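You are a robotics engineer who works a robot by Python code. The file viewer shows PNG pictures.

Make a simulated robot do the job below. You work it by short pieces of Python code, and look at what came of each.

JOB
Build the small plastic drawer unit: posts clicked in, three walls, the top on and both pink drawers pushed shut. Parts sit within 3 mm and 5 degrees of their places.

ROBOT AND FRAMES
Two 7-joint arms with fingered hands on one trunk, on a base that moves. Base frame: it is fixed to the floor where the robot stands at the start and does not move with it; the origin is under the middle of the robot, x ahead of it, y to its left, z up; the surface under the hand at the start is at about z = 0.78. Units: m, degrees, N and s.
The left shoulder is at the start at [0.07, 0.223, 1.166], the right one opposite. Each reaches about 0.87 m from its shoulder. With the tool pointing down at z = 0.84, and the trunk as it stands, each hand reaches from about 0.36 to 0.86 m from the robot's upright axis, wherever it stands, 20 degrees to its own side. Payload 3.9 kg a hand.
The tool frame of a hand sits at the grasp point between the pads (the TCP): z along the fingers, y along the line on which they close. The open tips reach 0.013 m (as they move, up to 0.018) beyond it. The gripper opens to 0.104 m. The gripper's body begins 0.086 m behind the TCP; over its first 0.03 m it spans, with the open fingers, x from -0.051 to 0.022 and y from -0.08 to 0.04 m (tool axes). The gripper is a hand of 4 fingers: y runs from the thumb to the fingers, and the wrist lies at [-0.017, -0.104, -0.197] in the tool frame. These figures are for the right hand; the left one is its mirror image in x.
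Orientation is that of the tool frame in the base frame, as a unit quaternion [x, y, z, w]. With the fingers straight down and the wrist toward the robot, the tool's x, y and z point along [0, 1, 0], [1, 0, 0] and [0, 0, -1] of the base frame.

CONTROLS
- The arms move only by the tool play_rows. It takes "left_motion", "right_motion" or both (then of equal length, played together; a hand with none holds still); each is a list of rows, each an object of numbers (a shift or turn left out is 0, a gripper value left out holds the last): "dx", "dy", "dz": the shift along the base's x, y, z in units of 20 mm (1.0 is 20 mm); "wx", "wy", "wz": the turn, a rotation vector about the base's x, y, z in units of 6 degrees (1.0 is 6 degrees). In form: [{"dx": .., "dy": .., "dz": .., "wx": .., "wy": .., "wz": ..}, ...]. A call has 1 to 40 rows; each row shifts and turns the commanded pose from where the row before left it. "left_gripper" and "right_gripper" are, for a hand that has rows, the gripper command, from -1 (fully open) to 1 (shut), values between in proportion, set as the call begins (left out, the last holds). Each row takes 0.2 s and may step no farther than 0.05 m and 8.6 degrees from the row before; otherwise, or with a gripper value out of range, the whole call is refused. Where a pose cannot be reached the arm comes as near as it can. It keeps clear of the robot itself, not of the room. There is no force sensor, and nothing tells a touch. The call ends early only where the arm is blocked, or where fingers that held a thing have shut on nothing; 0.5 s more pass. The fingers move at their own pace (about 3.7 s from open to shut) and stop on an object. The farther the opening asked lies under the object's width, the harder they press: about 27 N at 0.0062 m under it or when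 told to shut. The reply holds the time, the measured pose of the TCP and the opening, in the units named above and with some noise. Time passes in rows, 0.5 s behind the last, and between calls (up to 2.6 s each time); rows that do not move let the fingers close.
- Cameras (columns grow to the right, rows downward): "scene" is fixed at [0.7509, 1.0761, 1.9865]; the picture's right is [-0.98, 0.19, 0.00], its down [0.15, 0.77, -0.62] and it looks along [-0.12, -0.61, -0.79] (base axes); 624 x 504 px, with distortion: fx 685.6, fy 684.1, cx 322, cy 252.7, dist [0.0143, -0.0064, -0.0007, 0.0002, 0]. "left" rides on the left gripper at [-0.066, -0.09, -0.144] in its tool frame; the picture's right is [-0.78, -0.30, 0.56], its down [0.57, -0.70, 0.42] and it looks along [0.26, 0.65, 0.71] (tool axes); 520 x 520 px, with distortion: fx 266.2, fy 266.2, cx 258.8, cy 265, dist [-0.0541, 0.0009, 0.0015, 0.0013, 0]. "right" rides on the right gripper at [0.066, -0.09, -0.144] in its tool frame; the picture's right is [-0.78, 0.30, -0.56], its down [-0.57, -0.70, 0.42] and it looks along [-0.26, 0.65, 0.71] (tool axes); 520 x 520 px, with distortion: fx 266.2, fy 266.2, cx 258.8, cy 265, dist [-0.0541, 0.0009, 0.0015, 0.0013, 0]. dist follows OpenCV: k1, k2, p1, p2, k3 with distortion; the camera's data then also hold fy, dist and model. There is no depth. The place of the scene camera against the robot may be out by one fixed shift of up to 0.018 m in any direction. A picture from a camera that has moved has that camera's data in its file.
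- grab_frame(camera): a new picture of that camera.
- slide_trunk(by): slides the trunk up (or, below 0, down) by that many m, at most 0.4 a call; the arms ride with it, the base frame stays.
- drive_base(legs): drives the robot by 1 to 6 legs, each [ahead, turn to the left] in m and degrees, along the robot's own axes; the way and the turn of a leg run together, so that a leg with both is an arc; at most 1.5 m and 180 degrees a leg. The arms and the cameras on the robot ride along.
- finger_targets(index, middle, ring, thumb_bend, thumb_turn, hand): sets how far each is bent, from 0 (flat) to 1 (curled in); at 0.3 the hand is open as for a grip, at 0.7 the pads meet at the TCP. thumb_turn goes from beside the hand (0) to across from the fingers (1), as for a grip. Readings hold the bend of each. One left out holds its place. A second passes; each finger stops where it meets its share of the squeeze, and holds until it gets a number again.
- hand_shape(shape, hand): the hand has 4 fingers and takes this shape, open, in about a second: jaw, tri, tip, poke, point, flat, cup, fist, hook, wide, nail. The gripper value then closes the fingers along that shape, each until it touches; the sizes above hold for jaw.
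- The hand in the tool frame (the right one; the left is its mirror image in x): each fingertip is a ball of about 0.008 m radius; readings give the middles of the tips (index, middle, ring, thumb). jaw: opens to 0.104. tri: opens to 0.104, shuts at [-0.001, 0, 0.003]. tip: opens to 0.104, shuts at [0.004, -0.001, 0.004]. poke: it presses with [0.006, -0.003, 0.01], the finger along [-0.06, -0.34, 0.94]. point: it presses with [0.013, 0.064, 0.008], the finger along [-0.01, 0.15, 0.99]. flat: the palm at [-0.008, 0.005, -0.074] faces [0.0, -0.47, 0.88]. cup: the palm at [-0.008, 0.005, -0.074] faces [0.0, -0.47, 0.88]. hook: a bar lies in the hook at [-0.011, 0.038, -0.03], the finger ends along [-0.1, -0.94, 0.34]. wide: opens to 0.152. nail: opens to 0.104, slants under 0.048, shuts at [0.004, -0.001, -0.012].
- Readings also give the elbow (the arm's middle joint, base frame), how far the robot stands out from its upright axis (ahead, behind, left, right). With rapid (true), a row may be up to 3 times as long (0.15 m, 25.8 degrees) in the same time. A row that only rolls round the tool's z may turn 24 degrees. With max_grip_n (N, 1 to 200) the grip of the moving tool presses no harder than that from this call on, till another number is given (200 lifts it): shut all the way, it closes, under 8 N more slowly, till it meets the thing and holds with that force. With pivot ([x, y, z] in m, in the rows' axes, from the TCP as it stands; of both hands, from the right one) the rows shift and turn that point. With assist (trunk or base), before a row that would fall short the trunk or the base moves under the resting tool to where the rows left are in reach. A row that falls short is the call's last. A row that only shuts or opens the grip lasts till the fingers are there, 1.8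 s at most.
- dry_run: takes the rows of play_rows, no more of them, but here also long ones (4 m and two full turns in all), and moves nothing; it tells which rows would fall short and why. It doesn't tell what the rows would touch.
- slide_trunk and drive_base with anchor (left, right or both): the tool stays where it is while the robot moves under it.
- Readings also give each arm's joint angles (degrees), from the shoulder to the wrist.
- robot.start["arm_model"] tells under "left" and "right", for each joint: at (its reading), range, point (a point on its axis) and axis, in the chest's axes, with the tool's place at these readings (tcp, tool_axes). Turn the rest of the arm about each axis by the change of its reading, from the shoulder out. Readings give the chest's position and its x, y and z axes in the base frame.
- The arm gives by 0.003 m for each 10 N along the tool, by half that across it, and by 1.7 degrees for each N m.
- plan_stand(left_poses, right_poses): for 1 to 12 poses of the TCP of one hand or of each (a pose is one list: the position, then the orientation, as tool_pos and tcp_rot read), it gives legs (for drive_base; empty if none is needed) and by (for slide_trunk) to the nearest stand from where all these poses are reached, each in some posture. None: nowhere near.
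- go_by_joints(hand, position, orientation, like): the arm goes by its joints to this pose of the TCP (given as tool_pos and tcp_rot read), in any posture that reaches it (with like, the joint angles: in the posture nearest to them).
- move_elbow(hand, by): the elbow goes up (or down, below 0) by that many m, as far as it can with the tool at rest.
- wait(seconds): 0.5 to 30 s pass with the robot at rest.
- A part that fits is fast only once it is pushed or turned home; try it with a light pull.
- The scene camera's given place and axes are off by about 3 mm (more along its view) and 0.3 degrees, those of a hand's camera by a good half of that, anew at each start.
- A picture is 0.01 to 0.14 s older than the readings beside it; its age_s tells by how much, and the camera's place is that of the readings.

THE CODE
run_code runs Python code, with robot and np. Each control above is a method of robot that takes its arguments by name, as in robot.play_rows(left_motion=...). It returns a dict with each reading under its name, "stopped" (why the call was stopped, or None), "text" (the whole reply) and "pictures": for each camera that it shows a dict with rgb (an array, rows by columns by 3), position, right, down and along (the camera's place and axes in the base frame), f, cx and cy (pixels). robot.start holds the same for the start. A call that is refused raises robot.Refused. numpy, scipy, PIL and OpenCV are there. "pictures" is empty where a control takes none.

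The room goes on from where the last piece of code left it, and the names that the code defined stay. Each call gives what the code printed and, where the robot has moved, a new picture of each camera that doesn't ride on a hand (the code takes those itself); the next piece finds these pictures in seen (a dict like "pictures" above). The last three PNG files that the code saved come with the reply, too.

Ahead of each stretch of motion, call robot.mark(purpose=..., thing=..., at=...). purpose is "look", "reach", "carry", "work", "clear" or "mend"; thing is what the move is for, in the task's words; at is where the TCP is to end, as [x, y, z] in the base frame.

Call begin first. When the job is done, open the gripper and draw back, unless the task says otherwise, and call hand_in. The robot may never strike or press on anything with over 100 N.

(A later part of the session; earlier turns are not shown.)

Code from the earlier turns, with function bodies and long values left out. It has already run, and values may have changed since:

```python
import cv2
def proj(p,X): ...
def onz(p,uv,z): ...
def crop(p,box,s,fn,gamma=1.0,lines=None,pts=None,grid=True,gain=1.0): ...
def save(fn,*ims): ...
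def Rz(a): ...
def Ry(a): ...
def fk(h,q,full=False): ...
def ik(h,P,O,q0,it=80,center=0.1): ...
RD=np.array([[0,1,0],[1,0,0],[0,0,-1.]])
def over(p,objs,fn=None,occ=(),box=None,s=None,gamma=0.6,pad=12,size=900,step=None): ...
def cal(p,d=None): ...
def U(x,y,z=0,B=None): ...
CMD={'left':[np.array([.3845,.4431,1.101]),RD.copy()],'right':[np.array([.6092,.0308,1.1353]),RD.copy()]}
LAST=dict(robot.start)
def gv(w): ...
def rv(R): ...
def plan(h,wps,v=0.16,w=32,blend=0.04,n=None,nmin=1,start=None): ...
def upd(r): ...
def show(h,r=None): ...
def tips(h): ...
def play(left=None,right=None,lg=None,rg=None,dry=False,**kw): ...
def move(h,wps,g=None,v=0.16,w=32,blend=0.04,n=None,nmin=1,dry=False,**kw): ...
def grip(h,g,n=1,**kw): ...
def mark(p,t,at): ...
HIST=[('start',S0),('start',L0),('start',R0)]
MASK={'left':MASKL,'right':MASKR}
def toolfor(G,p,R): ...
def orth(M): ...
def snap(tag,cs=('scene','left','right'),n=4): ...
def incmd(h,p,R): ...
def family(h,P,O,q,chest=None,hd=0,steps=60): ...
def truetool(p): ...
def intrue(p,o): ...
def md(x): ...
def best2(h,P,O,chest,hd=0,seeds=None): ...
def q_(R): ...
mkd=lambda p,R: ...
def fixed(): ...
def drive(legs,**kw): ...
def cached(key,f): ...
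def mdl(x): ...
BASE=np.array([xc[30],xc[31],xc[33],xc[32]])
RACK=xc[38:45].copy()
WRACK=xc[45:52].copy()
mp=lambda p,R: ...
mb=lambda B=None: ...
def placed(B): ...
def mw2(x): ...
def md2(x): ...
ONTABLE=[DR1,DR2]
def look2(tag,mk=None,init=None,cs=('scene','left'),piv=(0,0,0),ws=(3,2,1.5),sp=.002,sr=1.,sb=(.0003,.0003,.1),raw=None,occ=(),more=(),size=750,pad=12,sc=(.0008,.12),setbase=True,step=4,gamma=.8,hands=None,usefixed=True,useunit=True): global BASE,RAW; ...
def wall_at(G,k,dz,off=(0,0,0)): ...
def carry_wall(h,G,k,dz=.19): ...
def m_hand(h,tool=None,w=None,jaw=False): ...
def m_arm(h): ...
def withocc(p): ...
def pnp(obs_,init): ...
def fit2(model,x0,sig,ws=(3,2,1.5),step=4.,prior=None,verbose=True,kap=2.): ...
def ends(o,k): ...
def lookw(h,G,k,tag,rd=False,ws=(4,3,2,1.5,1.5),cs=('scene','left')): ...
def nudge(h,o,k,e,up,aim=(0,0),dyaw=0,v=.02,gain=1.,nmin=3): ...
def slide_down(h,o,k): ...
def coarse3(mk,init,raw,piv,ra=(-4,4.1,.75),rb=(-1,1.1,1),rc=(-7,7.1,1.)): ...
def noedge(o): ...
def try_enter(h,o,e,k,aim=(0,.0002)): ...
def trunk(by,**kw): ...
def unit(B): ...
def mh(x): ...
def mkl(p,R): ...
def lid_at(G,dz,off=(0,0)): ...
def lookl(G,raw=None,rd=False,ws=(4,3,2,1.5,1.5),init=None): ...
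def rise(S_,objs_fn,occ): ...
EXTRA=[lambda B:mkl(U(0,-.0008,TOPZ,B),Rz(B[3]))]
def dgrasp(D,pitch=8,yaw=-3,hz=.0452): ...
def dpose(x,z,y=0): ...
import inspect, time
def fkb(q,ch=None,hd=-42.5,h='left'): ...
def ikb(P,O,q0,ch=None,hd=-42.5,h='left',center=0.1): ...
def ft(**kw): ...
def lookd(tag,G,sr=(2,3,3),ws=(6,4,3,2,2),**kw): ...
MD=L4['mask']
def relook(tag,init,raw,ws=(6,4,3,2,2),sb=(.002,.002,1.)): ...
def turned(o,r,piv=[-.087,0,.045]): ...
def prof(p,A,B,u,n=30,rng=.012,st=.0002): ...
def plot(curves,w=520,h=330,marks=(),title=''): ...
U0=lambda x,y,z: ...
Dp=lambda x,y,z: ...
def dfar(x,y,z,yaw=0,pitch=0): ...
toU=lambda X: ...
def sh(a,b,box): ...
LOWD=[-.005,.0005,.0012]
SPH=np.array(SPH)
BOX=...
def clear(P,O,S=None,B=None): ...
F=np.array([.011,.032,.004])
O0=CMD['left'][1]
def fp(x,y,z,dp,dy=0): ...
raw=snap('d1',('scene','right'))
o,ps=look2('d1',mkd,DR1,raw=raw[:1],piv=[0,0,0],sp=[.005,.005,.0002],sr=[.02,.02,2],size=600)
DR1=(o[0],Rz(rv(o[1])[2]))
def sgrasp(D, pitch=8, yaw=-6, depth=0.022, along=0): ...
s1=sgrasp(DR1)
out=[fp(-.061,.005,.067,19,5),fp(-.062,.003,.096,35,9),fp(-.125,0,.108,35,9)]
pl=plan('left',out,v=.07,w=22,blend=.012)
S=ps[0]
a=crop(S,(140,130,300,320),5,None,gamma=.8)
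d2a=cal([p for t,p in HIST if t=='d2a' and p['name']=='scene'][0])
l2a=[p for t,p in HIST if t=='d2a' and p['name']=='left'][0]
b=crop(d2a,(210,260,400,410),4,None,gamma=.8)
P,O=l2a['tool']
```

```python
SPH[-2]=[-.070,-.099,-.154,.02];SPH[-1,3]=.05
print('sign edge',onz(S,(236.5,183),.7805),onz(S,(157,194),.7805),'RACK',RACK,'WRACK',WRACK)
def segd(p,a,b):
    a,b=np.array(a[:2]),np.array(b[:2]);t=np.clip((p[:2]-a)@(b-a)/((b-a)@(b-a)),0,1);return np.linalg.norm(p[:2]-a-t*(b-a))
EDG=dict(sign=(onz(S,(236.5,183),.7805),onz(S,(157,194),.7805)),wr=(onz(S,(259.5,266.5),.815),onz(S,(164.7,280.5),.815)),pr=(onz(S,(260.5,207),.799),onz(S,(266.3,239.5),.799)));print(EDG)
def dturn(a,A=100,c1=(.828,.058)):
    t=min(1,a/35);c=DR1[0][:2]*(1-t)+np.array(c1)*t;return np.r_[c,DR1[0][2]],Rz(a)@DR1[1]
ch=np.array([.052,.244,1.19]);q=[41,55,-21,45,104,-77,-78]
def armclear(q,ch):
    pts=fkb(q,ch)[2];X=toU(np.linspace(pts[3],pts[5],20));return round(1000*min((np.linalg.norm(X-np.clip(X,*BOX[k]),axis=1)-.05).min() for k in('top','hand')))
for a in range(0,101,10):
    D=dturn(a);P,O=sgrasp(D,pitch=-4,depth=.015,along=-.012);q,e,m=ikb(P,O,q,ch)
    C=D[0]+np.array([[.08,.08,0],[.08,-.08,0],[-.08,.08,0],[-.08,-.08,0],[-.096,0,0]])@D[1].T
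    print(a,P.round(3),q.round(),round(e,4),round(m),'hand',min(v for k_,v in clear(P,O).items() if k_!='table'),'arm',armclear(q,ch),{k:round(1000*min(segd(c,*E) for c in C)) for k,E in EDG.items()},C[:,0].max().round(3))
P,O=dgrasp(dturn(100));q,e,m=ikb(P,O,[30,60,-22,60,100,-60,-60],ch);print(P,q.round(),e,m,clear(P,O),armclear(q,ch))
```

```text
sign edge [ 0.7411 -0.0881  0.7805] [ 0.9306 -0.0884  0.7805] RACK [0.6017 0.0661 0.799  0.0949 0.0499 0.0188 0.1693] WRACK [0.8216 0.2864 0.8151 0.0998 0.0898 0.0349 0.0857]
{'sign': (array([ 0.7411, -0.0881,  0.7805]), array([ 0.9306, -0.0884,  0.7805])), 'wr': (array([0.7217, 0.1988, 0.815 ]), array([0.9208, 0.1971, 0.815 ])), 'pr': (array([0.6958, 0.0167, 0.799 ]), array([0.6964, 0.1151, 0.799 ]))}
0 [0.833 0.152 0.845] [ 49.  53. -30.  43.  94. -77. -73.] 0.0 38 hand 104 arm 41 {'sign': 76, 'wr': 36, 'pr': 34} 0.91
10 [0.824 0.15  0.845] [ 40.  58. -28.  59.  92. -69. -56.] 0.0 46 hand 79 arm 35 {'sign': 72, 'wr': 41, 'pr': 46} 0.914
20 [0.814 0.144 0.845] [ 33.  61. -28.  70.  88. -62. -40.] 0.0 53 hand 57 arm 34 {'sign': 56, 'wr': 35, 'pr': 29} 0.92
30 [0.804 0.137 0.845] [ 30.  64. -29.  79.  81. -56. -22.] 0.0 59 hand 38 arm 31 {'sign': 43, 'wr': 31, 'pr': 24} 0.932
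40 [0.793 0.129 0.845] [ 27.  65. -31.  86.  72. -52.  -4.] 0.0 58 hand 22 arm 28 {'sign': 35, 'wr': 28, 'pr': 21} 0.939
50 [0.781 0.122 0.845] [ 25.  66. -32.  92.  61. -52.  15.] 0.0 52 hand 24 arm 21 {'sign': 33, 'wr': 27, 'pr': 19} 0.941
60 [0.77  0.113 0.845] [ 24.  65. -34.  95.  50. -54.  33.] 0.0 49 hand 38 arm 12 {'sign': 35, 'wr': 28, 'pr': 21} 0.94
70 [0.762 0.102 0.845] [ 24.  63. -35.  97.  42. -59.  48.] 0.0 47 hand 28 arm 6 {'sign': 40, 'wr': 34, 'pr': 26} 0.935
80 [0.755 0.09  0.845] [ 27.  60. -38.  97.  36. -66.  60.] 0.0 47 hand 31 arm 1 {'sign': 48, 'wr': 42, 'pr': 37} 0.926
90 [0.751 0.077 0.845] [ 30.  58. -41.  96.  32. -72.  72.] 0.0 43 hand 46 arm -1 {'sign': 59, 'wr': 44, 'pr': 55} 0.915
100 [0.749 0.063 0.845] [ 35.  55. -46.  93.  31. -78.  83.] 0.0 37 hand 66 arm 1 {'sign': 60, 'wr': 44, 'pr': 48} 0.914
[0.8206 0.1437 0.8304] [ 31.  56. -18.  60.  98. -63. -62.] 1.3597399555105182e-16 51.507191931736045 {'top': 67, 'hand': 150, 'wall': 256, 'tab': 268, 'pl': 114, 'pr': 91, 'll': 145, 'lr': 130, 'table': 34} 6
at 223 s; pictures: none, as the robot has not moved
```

```python
SG=dict(pitch=-4,depth=.015,along=0.0)
for cz in (1.22,1.24):
    ch=np.array([.052,.244,cz]);s1=sgrasp(DR1,**SG);W=s1[0]+s1[1]@[.017,-.104,-.197]
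    fam=family('left',*s1,[45,50,-30,35,94,-77,-78],chest=ch,hd=-42.5);print(cz,s1[0],'ws',np.linalg.norm(W-fkb(fam[0][0],ch)[2][1]).round(3))
    for a in fam[::3]: print('  ',a,armclear(a[0],ch))
    for q0 in ([45,50,-30,35,94,-77,-78],[62,58,-70,35,60,-77,-60]):
        q=q0;L=[]
        for a in range(0,101,5):
            D=dturn(a);P,O=sgrasp(D,**SG);q,e,m=ikb(P,O,q,ch,center=0)
            if a%20==0: print('     ',a,q.round(),round(e,4),round(m),'hand',min(v for k_,v in clear(P,O).items() if k_!='table'),'arm',armclear(q,ch),fkb(q,ch)[2][3].round(2))
    P,O=dgrasp(dturn(100));q,e,m=ikb(P,O,[45,60,-55,50,70,-60,-50],ch,center=0);print(P,q.round(),e,m,armclear(q,ch))
```

```text
1.22 [0.8215 0.1534 0.8451] ws 0.628
   (array([  72.,   57., -104.,   35.,  159.,  -61.,  -89.]), array([0.55, 0.32, 1.2 ]), 5) 98
   (array([ 63.,  60., -80.,  41., 136., -62., -81.]), array([0.55, 0.35, 1.19]), 28) 89
   (array([ 52.,  59., -54.,  45., 115., -66., -75.]), array([0.55, 0.37, 1.16]), 43) 73
   (array([ 44.,  52., -29.,  46.,  93., -74., -73.]), array([0.53, 0.36, 1.12]), 41) 49
   (array([ 42.,  42.,  -5.,  45.,  70., -83., -74.]), array([0.52, 0.34, 1.09]), 32) 28
   (array([ 45.,  32.,  18.,  41.,  46., -89., -80.]), array([0.51, 0.3 , 1.08]), 26) 18
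   (array([ 52.,  26.,  40.,  36.,  22., -92., -88.]), array([0.51, 0.27, 1.1 ]), 23) 31
   (array([ 60.,  24.,  63.,  29.,  -2., -90., -95.]), array([0.52, 0.25, 1.12]), 25) 51
   (array([ 67.,  26.,  87.,  23., -27., -86., -99.]), array([0.53, 0.25, 1.15]), 21) 72
   (array([  71.,   29.,  111.,   18.,  -52.,  -81., -101.]), array([0.53, 0.25, 1.16]), 16) 76
   (array([  74.,   32.,  136.,   16.,  -77.,  -78., -102.]), array([0.54, 0.26, 1.17]), 11) 80
      0 [ 44.  52. -29.  46.  93. -74. -73.] 0.0 41 hand 92 arm 51 [0.53 0.36 1.12]
      20 [ 31.  60. -29.  71.  87. -59. -40.] 0.0 56 hand 46 arm 41 [0.52 0.43 1.11]
      40 [ 25.  63. -32.  85.  69. -50.  -3.] 0.0 59 hand 16 arm 31 [0.51 0.45 1.11]
      60 [ 22.  60. -33.  92.  46. -54.  32.] 0.0 52 hand 34 arm 13 [0.5  0.46 1.09]
      80 [ 24.  52. -35.  93.  29. -66.  58.] 0.0 49 hand 37 arm -1 [0.49 0.43 1.06]
      100 [ 30.  44. -37.  86.  21. -79.  76.] 0.0 36 hand 77 arm -9 [0.49 0.38 1.05]
      0 [ 47.  56. -40.  46. 103. -70. -73.] 0.0 44 hand 92 arm 63 [0.54 0.37 1.14]
      20 [ 37.  66. -43.  71.  97. -52. -40.] 0.0 63 hand 46 arm 55 [0.53 0.43 1.14]
      40 [ 34.  71. -49.  86.  76. -41.   1.] 0.0 58 hand 16 arm 45 [0.52 0.46 1.15]
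      60 [ 31.  69. -50.  94.  50. -46.  41.] 0.0 50 hand 34 arm 29 [0.52 0.46 1.14]
      80 [ 32.  62. -49.  94.  36. -60.  67.] 0.0 50 hand 37 arm 23 [0.52 0.43 1.11]
      100 [ 37.  53. -50.  88.  29. -75.  85.] 0.0 40 hand 77 arm 14 [0.52 0.39 1.09]
[0.8206 0.1437 0.8304] [ 36.  58. -31.  54. 109. -58. -67.] 6.004449063730082e-16 52.470938994841894 26
1.24 [0.8215 0.1534 0.8451] ws 0.634
   (array([  69.,   52., -104.,   28.,  160.,  -63.,  -91.]), array([0.55, 0.31, 1.2 ]), 4) 93
   (array([ 62.,  56., -80.,  35., 137., -63., -84.]), array([0.55, 0.33, 1.19]), 27) 91
   (array([ 53.,  55., -54.,  39., 115., -66., -79.]), array([0.54, 0.35, 1.17]), 37) 81
   (array([ 45.,  49., -29.,  41.,  92., -73., -76.]), array([0.53, 0.35, 1.14]), 39) 59
   (array([ 43.,  40.,  -5.,  39.,  69., -81., -78.]), array([0.52, 0.33, 1.11]), 34) 39
   (array([ 47.,  32.,  18.,  35.,  45., -86., -84.]), array([0.51, 0.29, 1.11]), 29) 41
   (array([ 54.,  27.,  41.,  28.,  20., -87., -91.]), array([0.52, 0.27, 1.13]), 26) 54
   (array([ 61.,  28.,  65.,  19.,  -4., -84., -96.]), array([0.53, 0.26, 1.16]), 17) 70
   (array([ 65.,  32.,  88.,  10., -28., -79., -98.]), array([0.54, 0.28, 1.17]), 8) 79
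   (array([ 66.,  36., 109.,   3., -49., -76., -97.]), array([0.54, 0.29, 1.18]), 1) 82
      0 [ 46.  50. -30.  41.  93. -73. -76.] 0.0 39 hand 92 arm 62 [0.53 0.35 1.14]
      20 [ 31.  58. -30.  68.  86. -57. -42.] 0.0 58 hand 46 arm 46 [0.52 0.42 1.12]
      40 [ 25.  61. -33.  83.  68. -48.  -4.] 0.0 61 hand 16 arm 36 [0.5  0.45 1.12]
      60 [ 22.  58. -34.  90.  44. -52.  32.] 0.0 54 hand 34 arm 18 [0.49 0.45 1.1 ]
      80 [ 23.  50. -34.  90.  27. -64.  57.] 0.0 51 hand 37 arm 3 [0.49 0.42 1.07]
      100 [ 29.  41. -36.  83.  18. -77.  75.] 0.0 38 hand 77 arm -3 [0.48 0.37 1.06]
      0 [ 48.  52. -40.  40. 103. -70. -77.] 0.0 38 hand 92 arm 69 [0.54 0.35 1.15]
      20 [ 37.  64. -43.  69.  97. -51. -42.] 0.0 64 hand 46 arm 58 [0.53 0.43 1.15]
      40 [ 34.  69. -50.  84.  76. -39.   0.] 0.0 60 hand 16 arm 48 [0.52 0.45 1.16]
      60 [ 30.  67. -50.  91.  49. -44.  41.] 0.0 53 hand 34 arm 30 [0.52 0.45 1.14]
      80 [ 31.  60. -49.  92.  34. -58.  67.] 0.0 52 hand 37 arm 24 [0.51 0.43 1.12]
      100 [ 35.  50. -50.  86.  27. -73.  84.] 0.0 42 hand 77 arm 19 [0.51 0.38 1.1 ]
[0.8206 0.1437 0.8304] [ 37.  55. -31.  50. 108. -58. -71.] 1.6653345369377348e-16 47.793332465164355 32
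at 223 s; pictures: none, as the robot has not moved
```

```python
def track(q,poses,ch,center=0):
    out=[]
    for P,O in poses:
        q,e,m=ik('left',Rz(42.5)@(np.array(P)-ch),Rz(42.5)@O,q,10,center);out.append(q)
    return out
c0=np.array([-0.1302,0.4125,1.2869]);qa=[24.1,56.5,-35.9,43.4,44.6,-22.1,39.5];qb=[-28.0,70.0,-8.6,101.0,10.8,-33.6,77.2]
A=fkb(qa,c0);B=fkb(qb,c0);print(track(qa,plan('left',[A[0]+[-.008,0,.03],B[:2]],start=A[:2],v=.05),c0)[-1].round(),qb)
c0=np.array([-0.1302,0.4125,1.4147]);qa=[-14.4,49.5,-17.2,75.3,-5.8,-22.3,75.9];qb=[-30.0,11.9,-29.2,97.1,-54.1,-46.5,80.6]
A=fkb(qa,c0);B=fkb(qb,c0);print(track(qa,plan('left',[(B[0]+[0,.235,.01],B[1]),B[:2]],start=A[:2],v=.05),c0)[-1].round(),qb)
ch=np.array([.052,.244,1.235])
for q0 in ([58,56,-68,37,126,-64,-81],[62,56,-80,35,137,-63,-84],[65,55,-90,33,146,-63,-87]):
    q=ikb(*sgrasp(DR1,**SG),q0,ch,center=0)[0];poses=[sgrasp(dturn(a),**SG) for a in range(0,101,2)];qs=track(q,poses,ch)
    for i in range(0,51,10): print('     ',2*i,qs[i].round(),'arm',armclear(qs[i],ch),fkb(qs[i],ch)[2][3].round(2))
    g=dgrasp(dturn(100));pl=plan('left',[poses[-1][0]+[0,0,.06],(g[0]+[0,0,.07],g[1]),g],start=poses[-1],v=.05,w=15,blend=.02);qs=track(qs[-1],pl,ch)
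    print('  regrip',qs[-1].round(),min(armclear(q,ch) for q in qs),min(min(v for k_,v in clear(*p).items() if k_!='table') for p in pl))
r=robot.dry_run(left_motion=[dict(dx=-.01)]);print({k:v for k,v in r.items() if k not in('pictures',)})
```

```text
[-28.  68.  -7. 101.  12. -34.  74.] [-28.0, 70.0, -8.6, 101.0, 10.8, -33.6, 77.2]
[-34.   1. -22.  96. -58. -39.  73.] [-30.0, 11.9, -29.2, 97.1, -54.1, -46.5, 80.6]
      0 [ 58.  57. -68.  39. 126. -64. -80.] arm 84 [0.55 0.35 1.18]
      20 [ 57.  71. -79.  68. 123. -40. -48.] arm 80 [0.55 0.41 1.21]
      40 [  68.   76. -101.   85.   96.  -20.    4.] arm 63 [0.55 0.41 1.25]
      60 [ 64.  76. -99.  93.  51. -26.  63.] arm 33 [0.55 0.42 1.24]
      80 [ 61.  72. -94.  94.  42. -43.  88.] arm 34 [0.55 0.41 1.22]
      100 [ 63.  63. -92.  90.  45. -59. 104.] arm 58 [0.55 0.37 1.2 ]
  regrip [ 50.  63. -65.  47. 139. -50. -79.] 54 51
      0 [ 62.  57. -80.  37. 137. -62. -84.] arm 90 [0.55 0.34 1.19]
      20 [ 67.  70. -93.  66. 135. -37. -54.] arm 86 [0.55 0.39 1.23]
      40 [  86.   70. -126.   83.  122.  -12.  -10.] arm 66 [0.55 0.37 1.29]
      60 [ 110.   46. -147.   89.  164.    5.   -8.] arm 83 [0.52 0.24 1.36]
      80 [ 125.   25. -147.  107.  164.   15.   24.] arm 161 [0.43 0.16 1.41]
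      100 [ 128.    6. -147.  108.  164.    5.   65.] arm 174 [0.36 0.1  1.39]
  regrip [ 59.  62. -85.  43. 158. -50. -87.] 63 51
      0 [ 66.  56. -90.  34. 146. -62. -86.] arm 93 [0.55 0.33 1.2 ]
      20 [  73.   69. -105.   64.  146.  -35.  -60.] arm 90 [0.55 0.38 1.25]
      40 [  91.   66. -133.   80.  144.  -11.  -27.] arm 66 [0.55 0.35 1.3 ]
      60 [ 110.   46. -147.   89.  164.    5.   -8.] arm 83 [0.52 0.24 1.36]
      80 [ 125.   25. -147.  107.  164.   15.   24.] arm 161 [0.43 0.16 1.41]
      100 [ 128.    6. -147.  108.  164.    5.   65.] arm 174 [0.36 0.1  1.39]
  regrip [ 59.  62. -85.  43. 158. -50. -87.] 63 51
{'stopped': None, 'text': 'every row is in reach\nleft fingertips at the last pose, as now bent (base frame): [[0.503, 0.286, 0.85], [0.508, 0.307, 0.851], [0.513, 0.327, 0.855], [0.445, 0.313, 0.842]]', 'every row is in reach': '', 'left fingertips at the last pose, as now bent (base frame)': [[0.503, 0.286, 0.85], [0.508, 0.307, 0.851], [0.513, 0.327, 0.855], [0.445, 0.313, 0.842]]}
at 223 s; pictures: scene
```

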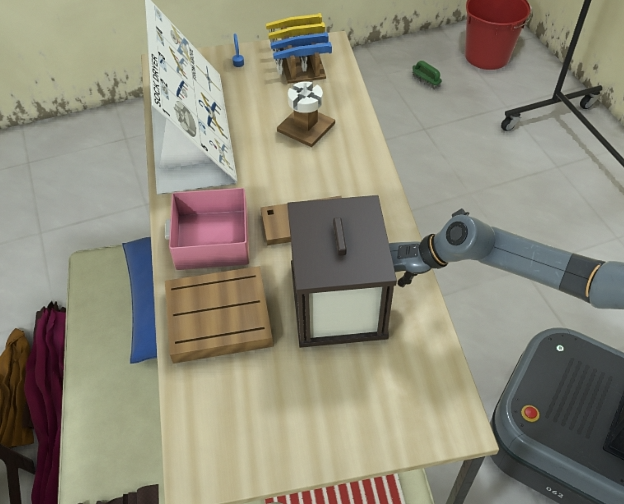

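```python
mark('clear','pink drawer',fp(-.135,0,.112,35,9)[0])
move('left',[fp(-.061,.005,.067,19,5),fp(-.063,.003,.096,34,9),fp(-.135,0,.112,34,9)],v=.07,w=22,blend=.012)
tips('left')
raw=snap('d2p',('scene','left','right'),n=8);raw[1]['mask']=MD
ex_=EXTRA.pop()
o,ps,Gt=relook('d2p',dpose(-.005,.0012),raw,sb=(.001,.001,.3),ws=(3,2,2))
EXTRA.append(ex_);Lp=ps[1]
crop(ps[1],(0,0,520,520),2,'b.png',gamma=.6)
SG=dict(pitch=-4,depth=.015,along=-.008);ch=np.array([.052,.244,1.235]);s1=sgrasp(DR1,**SG)
qg=ikb(*s1,[56,55,-58,36,118,-66,-80],ch,center=0)[0];qp=track(qg,[(s1[0]+[0,0,z],s1[1]) for z in np.linspace(0,.065,10)],ch)[-1];print(qg.round(),qp.round())
cn=np.array(LAST['chest position']);Pp=fkb(qp)[:2];print(Pp[0])
up=(U(-.19,.0,.27),Rz(-25)@Ry(-15)@RD)
pl=plan('left',[up,(U(-.08,.01,.30),Rz(-55)@Ry(-5)@RD),Pp],v=.16,w=36,blend=.05);qs=track(LAST['left_joint angles'],pl,cn)
for p_,q in list(zip(pl,qs))[::2]: print(p_[0].round(3),q.round(),min(clear(*p_).values()))
print(qs[-1].round())
```

```text
left t 226.3 pos [0.4112 0.303  0.8908] err mm [0.6 2.1 0.8] deg [-0.16  0.29 -0.38] open 0.0498 q [-14.4, 14.0, -25.8, 74.4, -92.2, -55.4, 114.1] stop None
left tips [[-0.0105, 0.0336, 0.0042], [0.0108, 0.0316, 0.0044], [0.0311, 0.029, 0.0001], [-0.0047, -0.0305, 0.0031]] bend [0.5, 0.52, 0.54, 0.53, 0.97]
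n,med [(461, 0.13), (614, 0.41), (333, 0.38)] cost 824
base [ 0.5723  0.2936  0.7979 -4.7879] d [-0.21 -0.03 -0.01] cams [[-2.57, -0.87, 2.91, 0.17, 0.53, 0.13], [1.16, -0.76, 1.05, -0.11, -0.13, 0.05]]
obj [0.5689 0.2943 0.8016] [-0.21  0.03 -5.56] moved [1.4 1.8 2.5] [-0.21  0.03 -0.79] 
 in unit mm [-3.5  0.4  3.7] rot [-0.21  0.03 -0.78] sd [0.37 0.17 0.16] [0.12 0.1  0.26]
tool err mm [3.8 1.3 2.2] [-0.04  0.45 -0.73]
tips in drawer frame [[-127.4, -22.6, 107.5], [-127.5, -1.3, 109.7], [-131.1, 18.6, 114.6], [-175.4, -7.0, 67.6]]
corners in unit [[77.6, 79.4, 3.4], [75.5, -80.6, 4.0], [-82.4, 81.5, 3.4], [-84.5, -78.5, 4.0], [77.7, 79.6, 79.9], [75.5, -80.3, 80.5]]
[ 57.  52. -58.  31. 117. -68. -82.] [ 57.  63. -59.  48. 119. -68. -73.]
[0.648  0.3209 1.0919]
[0.409 0.301 0.898] [-16.  14. -26.  77. -91. -54. 112.] 49
[0.401 0.304 0.951] [-24.  13. -22.  97. -75. -45.  90.] 41
[0.392 0.307 1.011] [-27.  13. -21. 116. -47. -47.  59.] 58
[0.402 0.309 1.065] [-22.  21. -16. 130. -16. -60.  40.] 85
[0.441 0.31  1.084] [-15.  34.  -8. 129.  11. -62.  27.] 92
[0.49  0.311 1.094] [ -7.  46.  -2. 121.  39. -62.  11.] 83
[0.535 0.313 1.096] [  3.  53.  -2. 108.  60. -62.  -9.] 79
[0.58  0.316 1.095] [ 15.  56.  -6.  91.  75. -67. -32.] 75
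[0.625 0.319 1.093] [ 32.  54. -13.  67.  83. -77. -55.] 78
[0.648 0.321 1.092] [ 44.  51. -17.  49.  83. -82. -69.] 85
[ 44.  51. -17.  49.  83. -82. -69.]
at 226 s; pictures: scene, b.png
```

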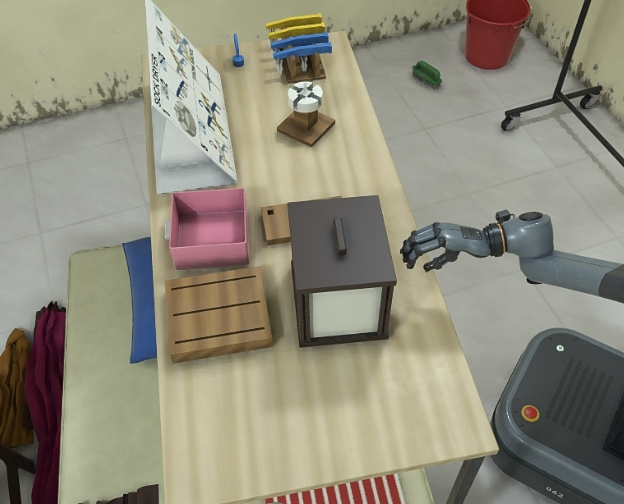

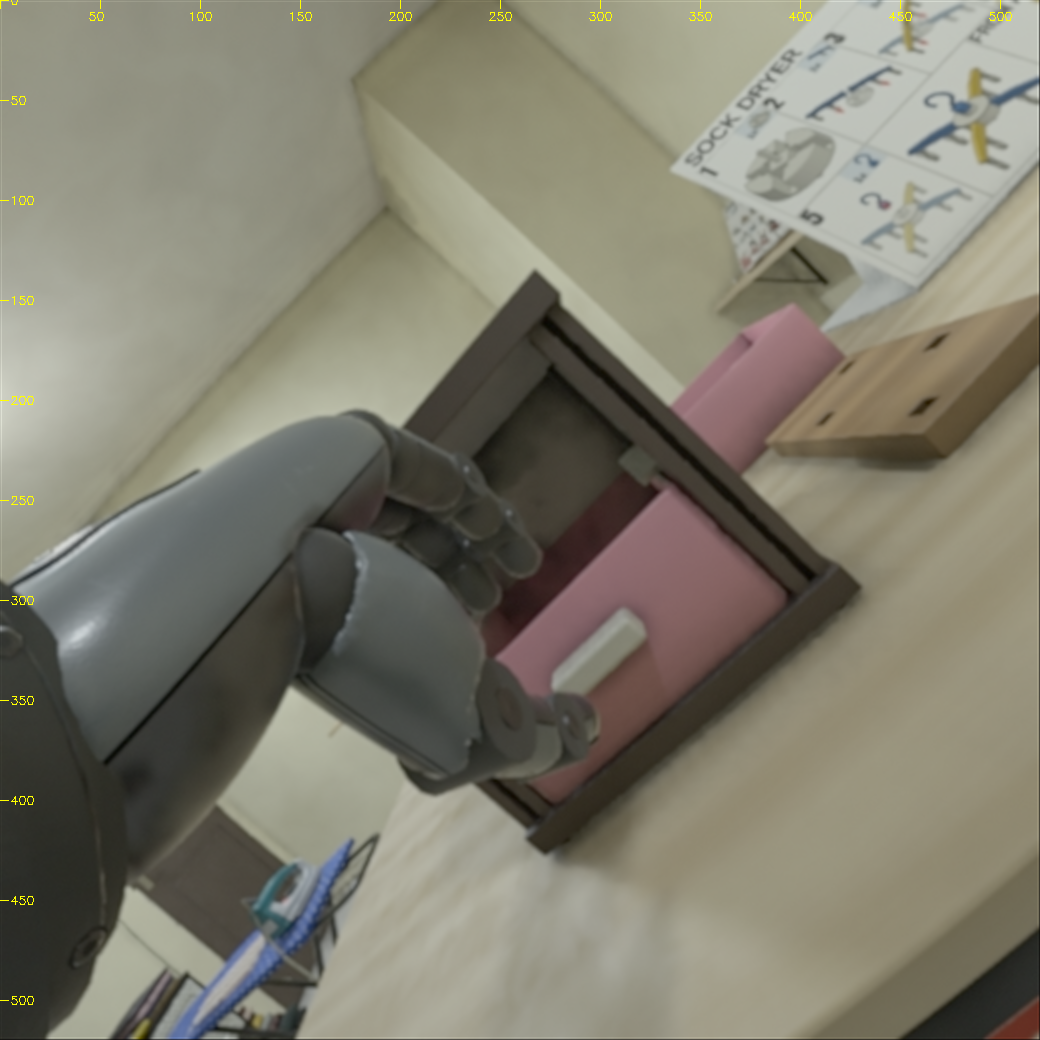

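```python
wps=[(U(-.175,.0,.22),Rz(-22)@Ry(-20)@RD),(U(-.12,.0,.285),Rz(-38)@Ry(-10)@RD)]
pl=plan('left',wps,v=.17,w=36,blend=.04);qs=track(LAST['left_joint angles'],pl,cn)
print(min(min(clear(*p_).values()) for p_ in pl),qs[-1].round())
J=[fkb(qs[-1]*(1-t)+qp*t) for t in np.linspace(0,1,9)];print([(j[0].round(2).tolist(),min(clear(*j[:2]).values())) for j in J])
r=play(left=pl,dry=True);assert 'every row is in reach' in r['text']
assert min(min(clear(*j[:2]).values()) for j in J)>50
mark('reach','pink drawer',s1[0])
play(left=pl,lg=gv(.04))
r=upd(robot.go_by_joints(hand='left',position=[float(a) for a in Pp[0]],orientation=[float(a) for a in q_(orth(Pp[1]))],like=[float(a) for a in qp]))
CMD['left']=[Pp[0].copy(),orth(Pp[1])];show('left');tips('left');print(LAST['left_shape'],LAST['left_elbow'])
assert not r['stopped'] and LAST['left_tool_pos'][2]>1.07
drive([[.245,0]])
raw=snap('d1a',('scene','left'));crop(raw[1],(0,0,520,520),2,'b.png',gamma=.7)
```

```text
37 [-13.  38. -10. 127.  10. -61.  34.]
[([0.45, 0.3, 1.08], 91), ([0.45, 0.28, 1.03], 32), ([0.45, 0.27, 0.99], -8), ([0.46, 0.27, 0.96], -7), ([0.48, 0.28, 0.95], -11), ([0.51, 0.29, 0.96], -11), ([0.55, 0.3, 0.99], -8), ([0.6, 0.31, 1.03], 8), ([0.65, 0.32, 1.09], 85)]
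9 every row is in reach
left fingertips at the last pose, as now bent (base frame): [[0.475, 0.275, 1.086], [0.486, 0.294, 1.085], [0.497, 0.312, 1.089], [0.428, 0.319, 1.075]]
Traceback (most recent call last):
  File "code131", line 6, in <module>
    assert min(min(clear(*j[:2]).values()) for j in J)>50
           ^^^^^^^^^^^^^^^^^^^^^^^^^^^^^^^^^^^^^^^^^^^^^^
AssertionError
at 226 s; pictures: scene
```

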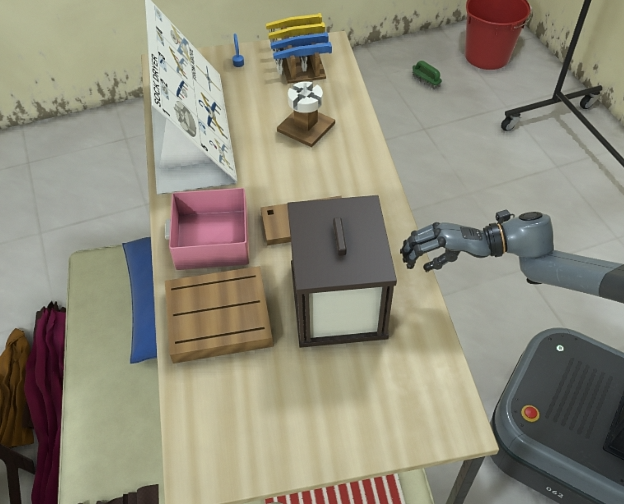

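```python
Pp=(Pp[0],orth(Pp[1]))
pl=plan('left',wps+[Pp],v=.17,w=36,blend=.05)
assert min(min(clear(*p_).values()) for p_ in pl)>30
r=play(left=pl,dry=True);assert 'every row is in reach' in r['text']
mark('reach','pink drawer',s1[0])
play(left=pl,lg=gv(.04));tips('left')
dz=fkb(qp)[2][3][2]-fkb(LAST['left_joint angles'])[2][3][2];print('elbow up',dz)
r=upd(robot.move_elbow(hand='left',by=float(dz)));show('left');print(LAST['left_shape'],LAST['left_elbow'])
assert not r['stopped'] and LAST['left_tool_pos'][2]>1.07
drive([[.245,0]])
raw=snap('d1a',('scene','left'));crop(raw[1],(0,0,520,520),2,'b.png',gamma=.7)
```

```text
18 every row is in reach
left fingertips at the last pose, as now bent (base frame): [[0.633, 0.291, 1.086], [0.654, 0.29, 1.086], [0.675, 0.287, 1.091], [0.651, 0.353, 1.092]]
left t 230.3 pos [0.6495 0.3219 1.0937] err mm [1.5 1.  1.8] deg [ 0.14 -0.07 -0.19] open 0.0392 q [45.7, 53.3, -23.0, 48.5, 88.8, -80.2, -69.5] stop None
left tips [[-0.0087, 0.028, 0.0043], [0.0111, 0.0281, 0.0046], [0.0296, -0.0071, -0.0531], [0.0002, -0.0292, 0.0029]] bend [0.54, 0.54, 0.95, 0.55, 1.0]
elbow up 0.053585443784816666
left t 231.5 pos [0.6486 0.3207 1.0937] err mm [ 0.6 -0.2  1.8] deg [ 0.14 -0.07 -0.08] open 0.0392 q [56.4, 62.7, -56.0, 47.8, 116.1, -69.6, -72.2] stop None
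tri [0.3687, 0.5412, 1.3774]
base [0.0504, 0.2456, -42.2] chest [0.0511 0.2464 1.4166] dh 0.12 None
left t 233.8 pos [0.8304 0.1575 1.0915] err mm [ 0.3  0.7 -0.4] deg [ 0.38  0.02 -0.08] open 0.0392 q [56.3, 62.6, -55.8, 47.8, 115.9, -69.7, -72.2] stop None
right t 233.8 pos [ 0.2575 -0.2122  1.338 ] err mm [ 0.7 -0.2 -2.4] deg [ 0.12  0.26 -0.2 ] open 0.0455 q [69.2, 105.3, -52.4, 124.8, -81.2, 58.8, -156.5] stop None
at 234 s; pictures: scene, b.png
```

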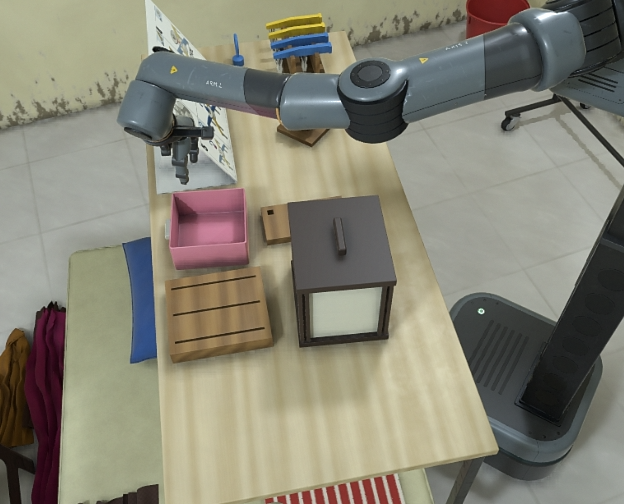

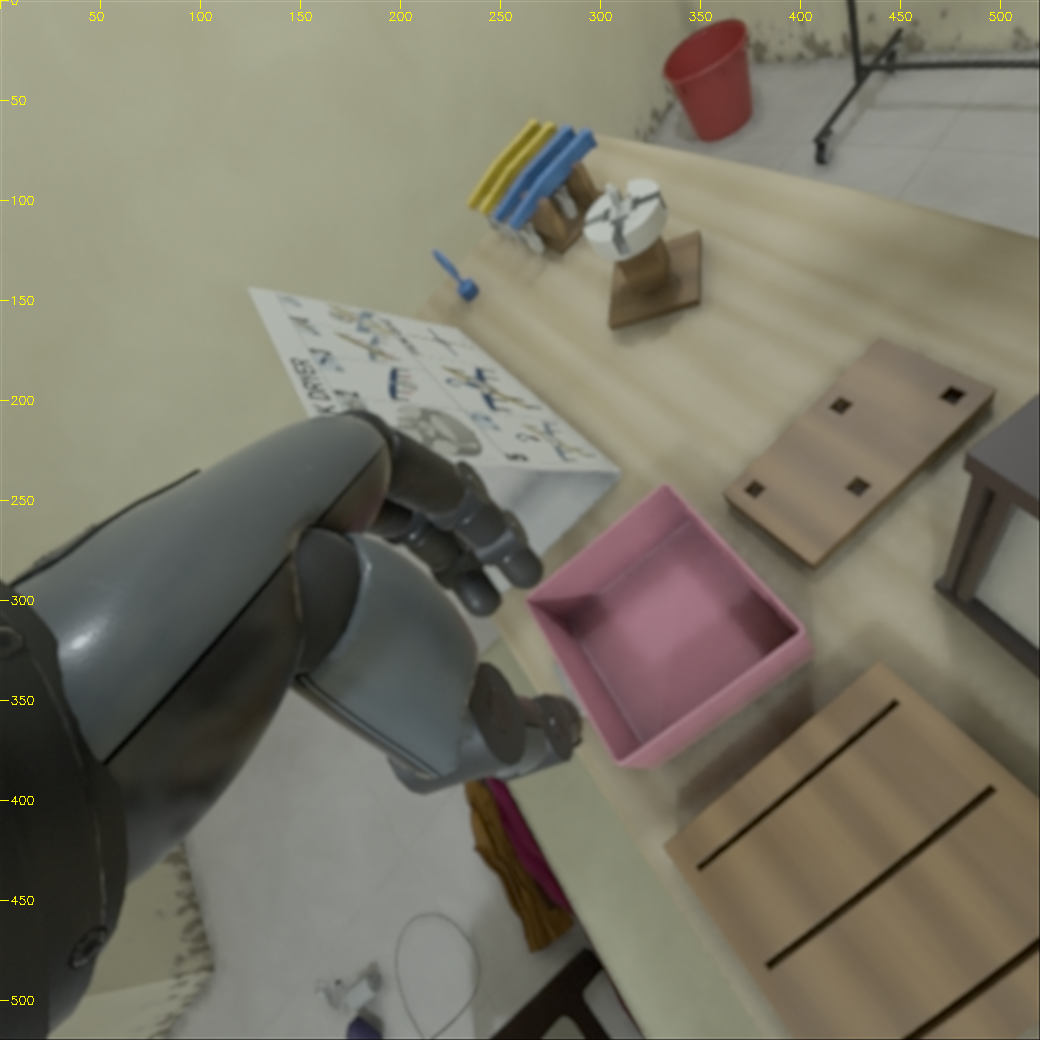

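```python
trunk(-.19)
raw=snap('d1b',('scene','left'));raw[1]['mask']=MD
o,ps=look2('d1b',mkd,DR1,raw=raw,piv=[0,0,0],sp=[.004,.004,.0002],sr=[.02,.02,2],size=780,sc=(.003,.3))
G=intrue(ps[1],o)
DR1=(o[0],Rz(rv(o[1])[2]));ONTABLE[:]=[DR1];s1=sgrasp(DR1,**SG)
Pt,Ot=truetool(ps[1]);EP=Pt-CMD['left'][0];print(EP,s1[0])
cn=np.array(LAST['chest position'])
c1=(.829,.057)
poses=plan('left',[s1],v=.08)+[sgrasp(dturn(a,c1=c1),**SG) for a in range(0,101,4)];qs=track(LAST['left_joint angles'],poses,cn)
for p_,q in list(zip(poses,qs))[::3]: print(p_[0].round(3),q.round(),armclear(q,cn),min(v for k_,v in clear(*p_).items() if k_!='table'))
play(left=poses,dry=True)
```

```text
chest [0.0498, 0.248, 1.2268] [-0.679, 0.261] None
left t 237.0 pos [0.8288 0.1594 0.904 ] err mm [-1.3  2.6  2.1] deg [ 0.02 -0.18 -0.09] open 0.0392 q [56.3, 62.8, -55.9, 48.1, 116.1, -69.6, -72.1] stop None
n,med [(472, 0.14), (612, 0.24)] cost 558
base [ 0.5725  0.2934  0.7979 -4.7425] d [ 0.27 -0.12  0.05] cams [[-0.3, -0.47, 0.61, -0.08, 0.03, -0.04]]
obj [0.8142 0.0751 0.7807] [  0.03   0.03 174.3 ] moved [ 0.4 -0.1  0.1] [ 0.02 -0.02 -0.29] 
 in unit mm [ 258.9 -197.6  -17.2] rot [  0.03   0.03 179.04] sd [0.09 0.13 0.17] [0.02 0.02 0.07]
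tool err mm [-1.4  1.9  2.3] [ 0.11 -0.14  0.05]
[-0.0014  0.0019  0.0023] [0.8295 0.1527 0.8452]
[0.83  0.157 0.898] [ 56.  62. -56.  46. 116. -70. -73.] 114 120
[0.83  0.154 0.859] [ 56.  55. -55.  36. 115. -69. -79.] 87 104
[0.829 0.153 0.845] [ 57.  51. -55.  30. 114. -70. -82.] 77 101
[0.818 0.148 0.845] [ 51.  63. -59.  55. 115. -55. -60.] 74 72
[0.807 0.14  0.845] [ 50.  70. -65.  69. 109. -42. -38.] 71 47
[0.796 0.129 0.845] [ 52.  74. -73.  80.  96. -32. -11.] 65 27
[0.782 0.12  0.845] [ 52.  76. -79.  88.  74. -28.  23.] 52 23
[0.769 0.109 0.845] [ 50.  76. -78.  92.  55. -34.  50.] 37 38
[0.76  0.096 0.845] [ 48.  73. -76.  94.  45. -43.  69.] 27 28
[0.753 0.08  0.845] [ 49.  69. -74.  94.  41. -53.  82.] 31 38
[0.75  0.064 0.845] [ 50.  64. -74.  91.  40. -63.  93.] 42 62
32 every row is in reach
left fingertips at the last pose, as now bent (base frame): [[0.777, 0.05, 0.841], [0.777, 0.07, 0.841], [0.747, 0.09, 0.901], [0.72, 0.061, 0.846]]
at 237 s; pictures: scene, a.png
```

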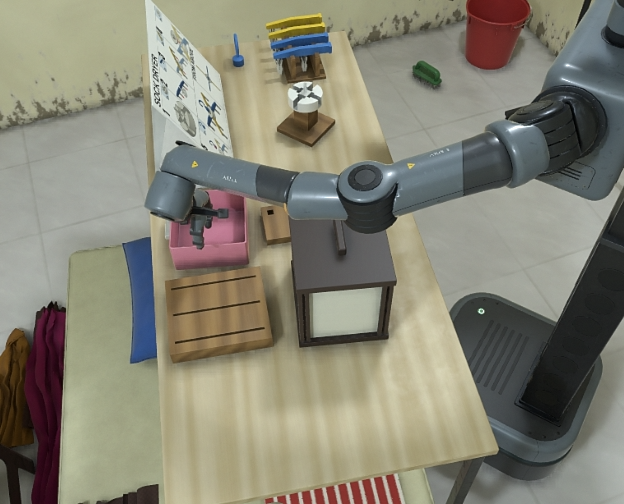

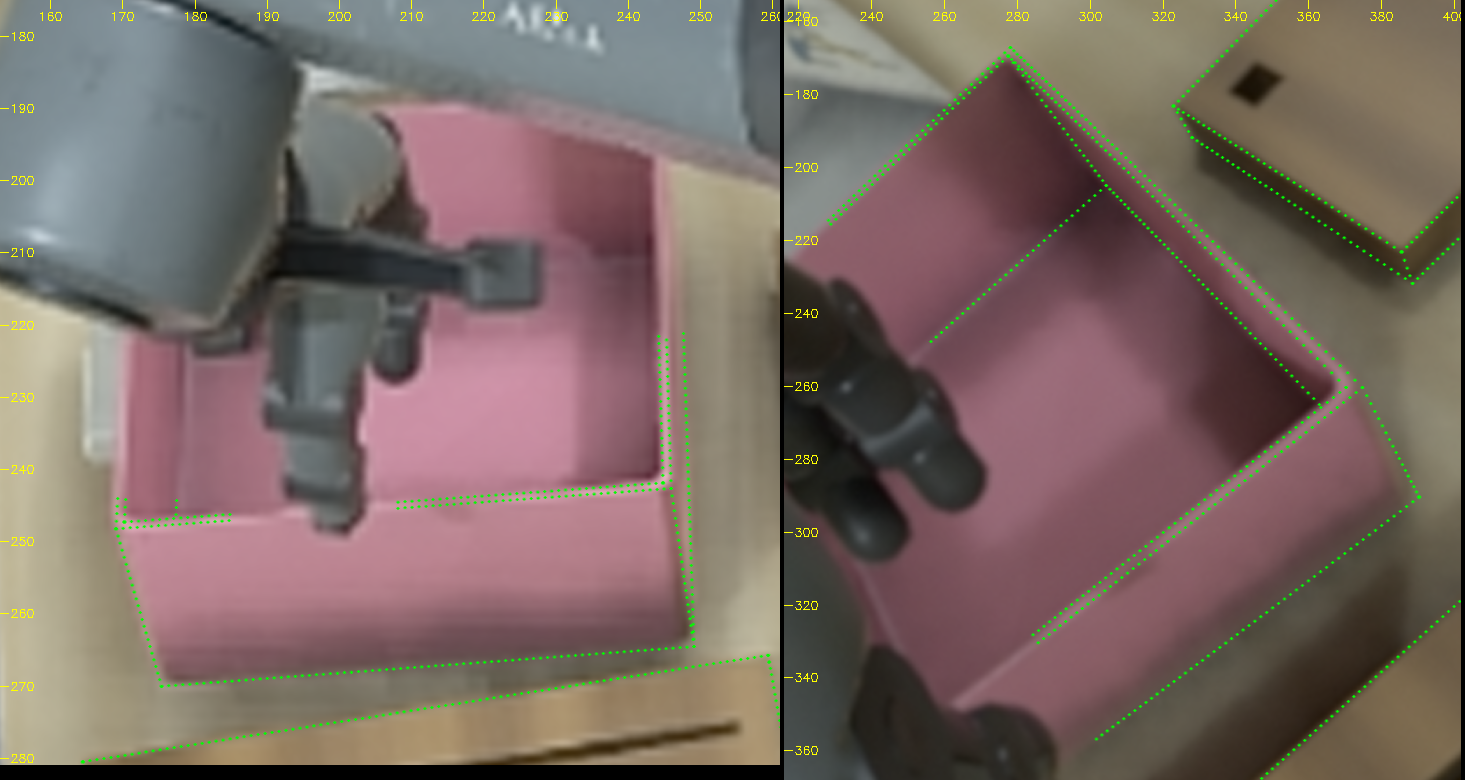

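```python
CMD['left'][0]=CMD['left'][0]+EP
move('left',[(s1[0]+[0,0,.03],s1[1]),s1],v=.09,blend=.015,g=gv(.026))
grip('left',1);tips('left')
raw=snap('d1c',('scene','left'));raw[1]['mask']=MASK['left']
o,ps=look2('d1c',mkd,DR1,raw=raw,piv=[0,-.079,.06],sp=[.003,.003,.002],sr=[1,1,3],size=780,ws=(10,6,4,3,2,2))
G=intrue(ps[1],o);tp=np.array(LAST['left_fingertips']);print('tips in drawer frame',((tp-G[0])@G[1]*1000).round(1))
```

```text
left t 239.1 pos [0.8289 0.1537 0.8437] err mm [-0.6  1.  -1.5] deg [ 0.04  0.06 -0.13] open 0.0262 q [57.0, 50.6, -53.6, 29.7, 113.0, -70.1, -81.8] stop None
left t 241.0 pos [0.8291 0.1511 0.8435] err mm [-0.4 -1.6 -1.7] deg [-0.07  0.08 -0.13] open 0.0 q [57.1, 50.4, -53.4, 29.3, 113.0, -70.3, -82.0] stop None
left tips [[-0.0068, 0.0051, 0.0039], [0.0111, 0.0044, 0.0028], [0.0302, -0.0064, -0.0589], [0.0009, -0.0087, 0.0021]] bend [0.71, 0.71, 0.98, 0.68, 1.0]
n,med [(445, 0.13), (602, 0.25)] cost 542
base [ 0.5726  0.2934  0.7979 -4.7824] d [ 0.01 -0.01 -0.04] cams [[-0.48, 0.25, 1.14, 0.0, 0.07, -0.05]]
obj [0.8134 0.0749 0.7795] [  0.76   0.35 173.86] moved [-0.3  0.  -1.6] [ 0.25 -0.49 -0.44] 
 in unit mm [ 258.2 -197.7  -18.4] rot [  0.76   0.39 178.64] sd [0.12 0.14 0.25] [0.07 0.08 0.05]
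tool err mm [ 0.  -0.8 -1.5] [ 0.06  0.11 -0.03]
tips in drawer frame [[ -0.  -73.9  60.3]
 [-17.9 -72.8  61.6]
 [-37.1 -77.  124. ]
 [ -9.  -86.7  63.2]]
at 241 s; pictures: scene, a.png
```

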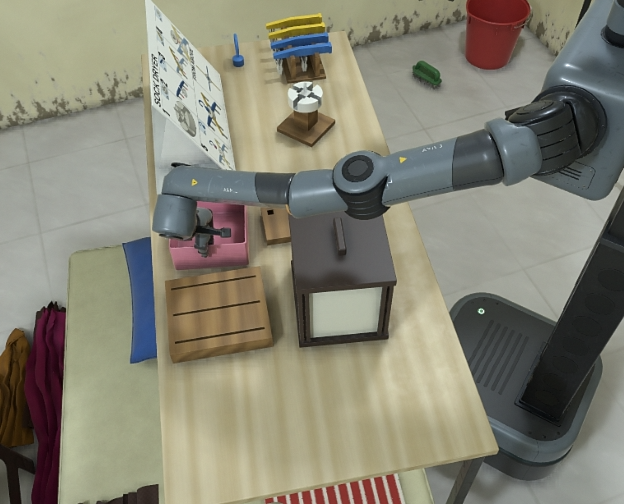

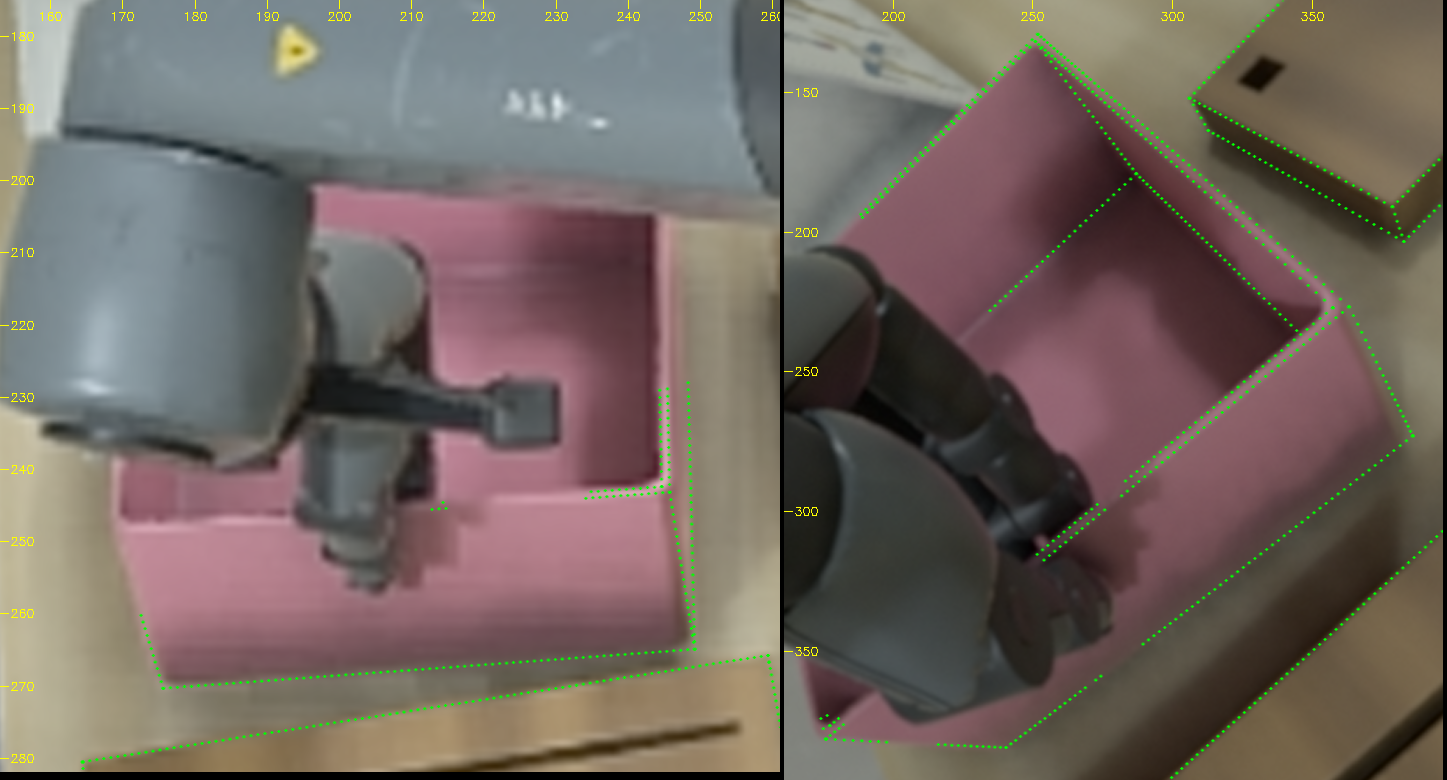

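```python
D0=(np.r_[o[0][:2],DR1[0][2]],Rz(rv(o[1])[2]));DR1=D0;ONTABLE[:]=[]
G1=incmd('left',*D0)
def tw(a,lift=.003):
    p,R=dturn(a,c1=c1);return toolfor(G1,p+[0,0,lift],R)
mark('carry','pink drawer',tw(100)[0])
move('left',[tw(a) for a in (5,10,15,20,25,30)],v=.08,w=24,blend=.003)
raw=snap('d1d',('scene','left'))
init=coarse3(mkd,dturn(30,c1=c1),raw,[0,-.079,.06],ra=(0,.1,1),rb=(0,.1,1),rc=(-14,8,1.))
o,ps=look2('d1d',mkd,init,raw=raw,piv=[0,-.079,.06],sp=[.003,.003,.002],sr=[1,1,3],size=780)
def edges(D):
    C=D[0]+np.array([[.08,.08,0],[.08,-.08,0],[-.08,.08,0],[-.08,-.08,0],[-.096,0,0]])@D[1].T
    return {k:round(1000*min(segd(c,*E) for c in C)) for k,E in EDG.items()}
print('lag',rv(o[1]@dturn(30,c1=c1)[1].T),(o[0]-dturn(30,c1=c1)[0])*1000,edges(o))
```

```text
left t 243.2 pos [0.8003 0.1348 0.8469] err mm [-1.5 -0.2 -1.3] deg [-0.14 -0.2  -0.11] open 0.0 q [49.3, 72.0, -67.0, 75.4, 102.7, -37.6, -25.4] stop None
coarse [(365, [0.0, 0.0, -3.0]), (360, [0.0, 0.0, -4.0]), (337, [0.0, 0.0, -5.0])]
n,med [(469, 0.13), (587, 0.23)] cost 505
base [ 0.5724  0.2936  0.7979 -4.7396] d [-0.18  0.15  0.04] cams [[0.77, 0.08, 1.34, 0.08, -0.21, 0.08]]
obj [0.822  0.06   0.7818] [   0.18    1.41 -159.35] moved [ 0.2 -1.2  2.3] [-0.96  0.3  -0.21] 
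 in unit mm [ 268.1 -212.1  -16.2] rot [   0.12    1.38 -154.61] sd [0.1  0.13 0.22] [0.08 0.08 0.05]
lag [ 0.9994  0.0815 -3.2146] [-4.7709  0.4709  1.0152] {'sign': 45, 'wr': 34, 'pr': 23}
at 243 s; pictures: scene, a.png
```

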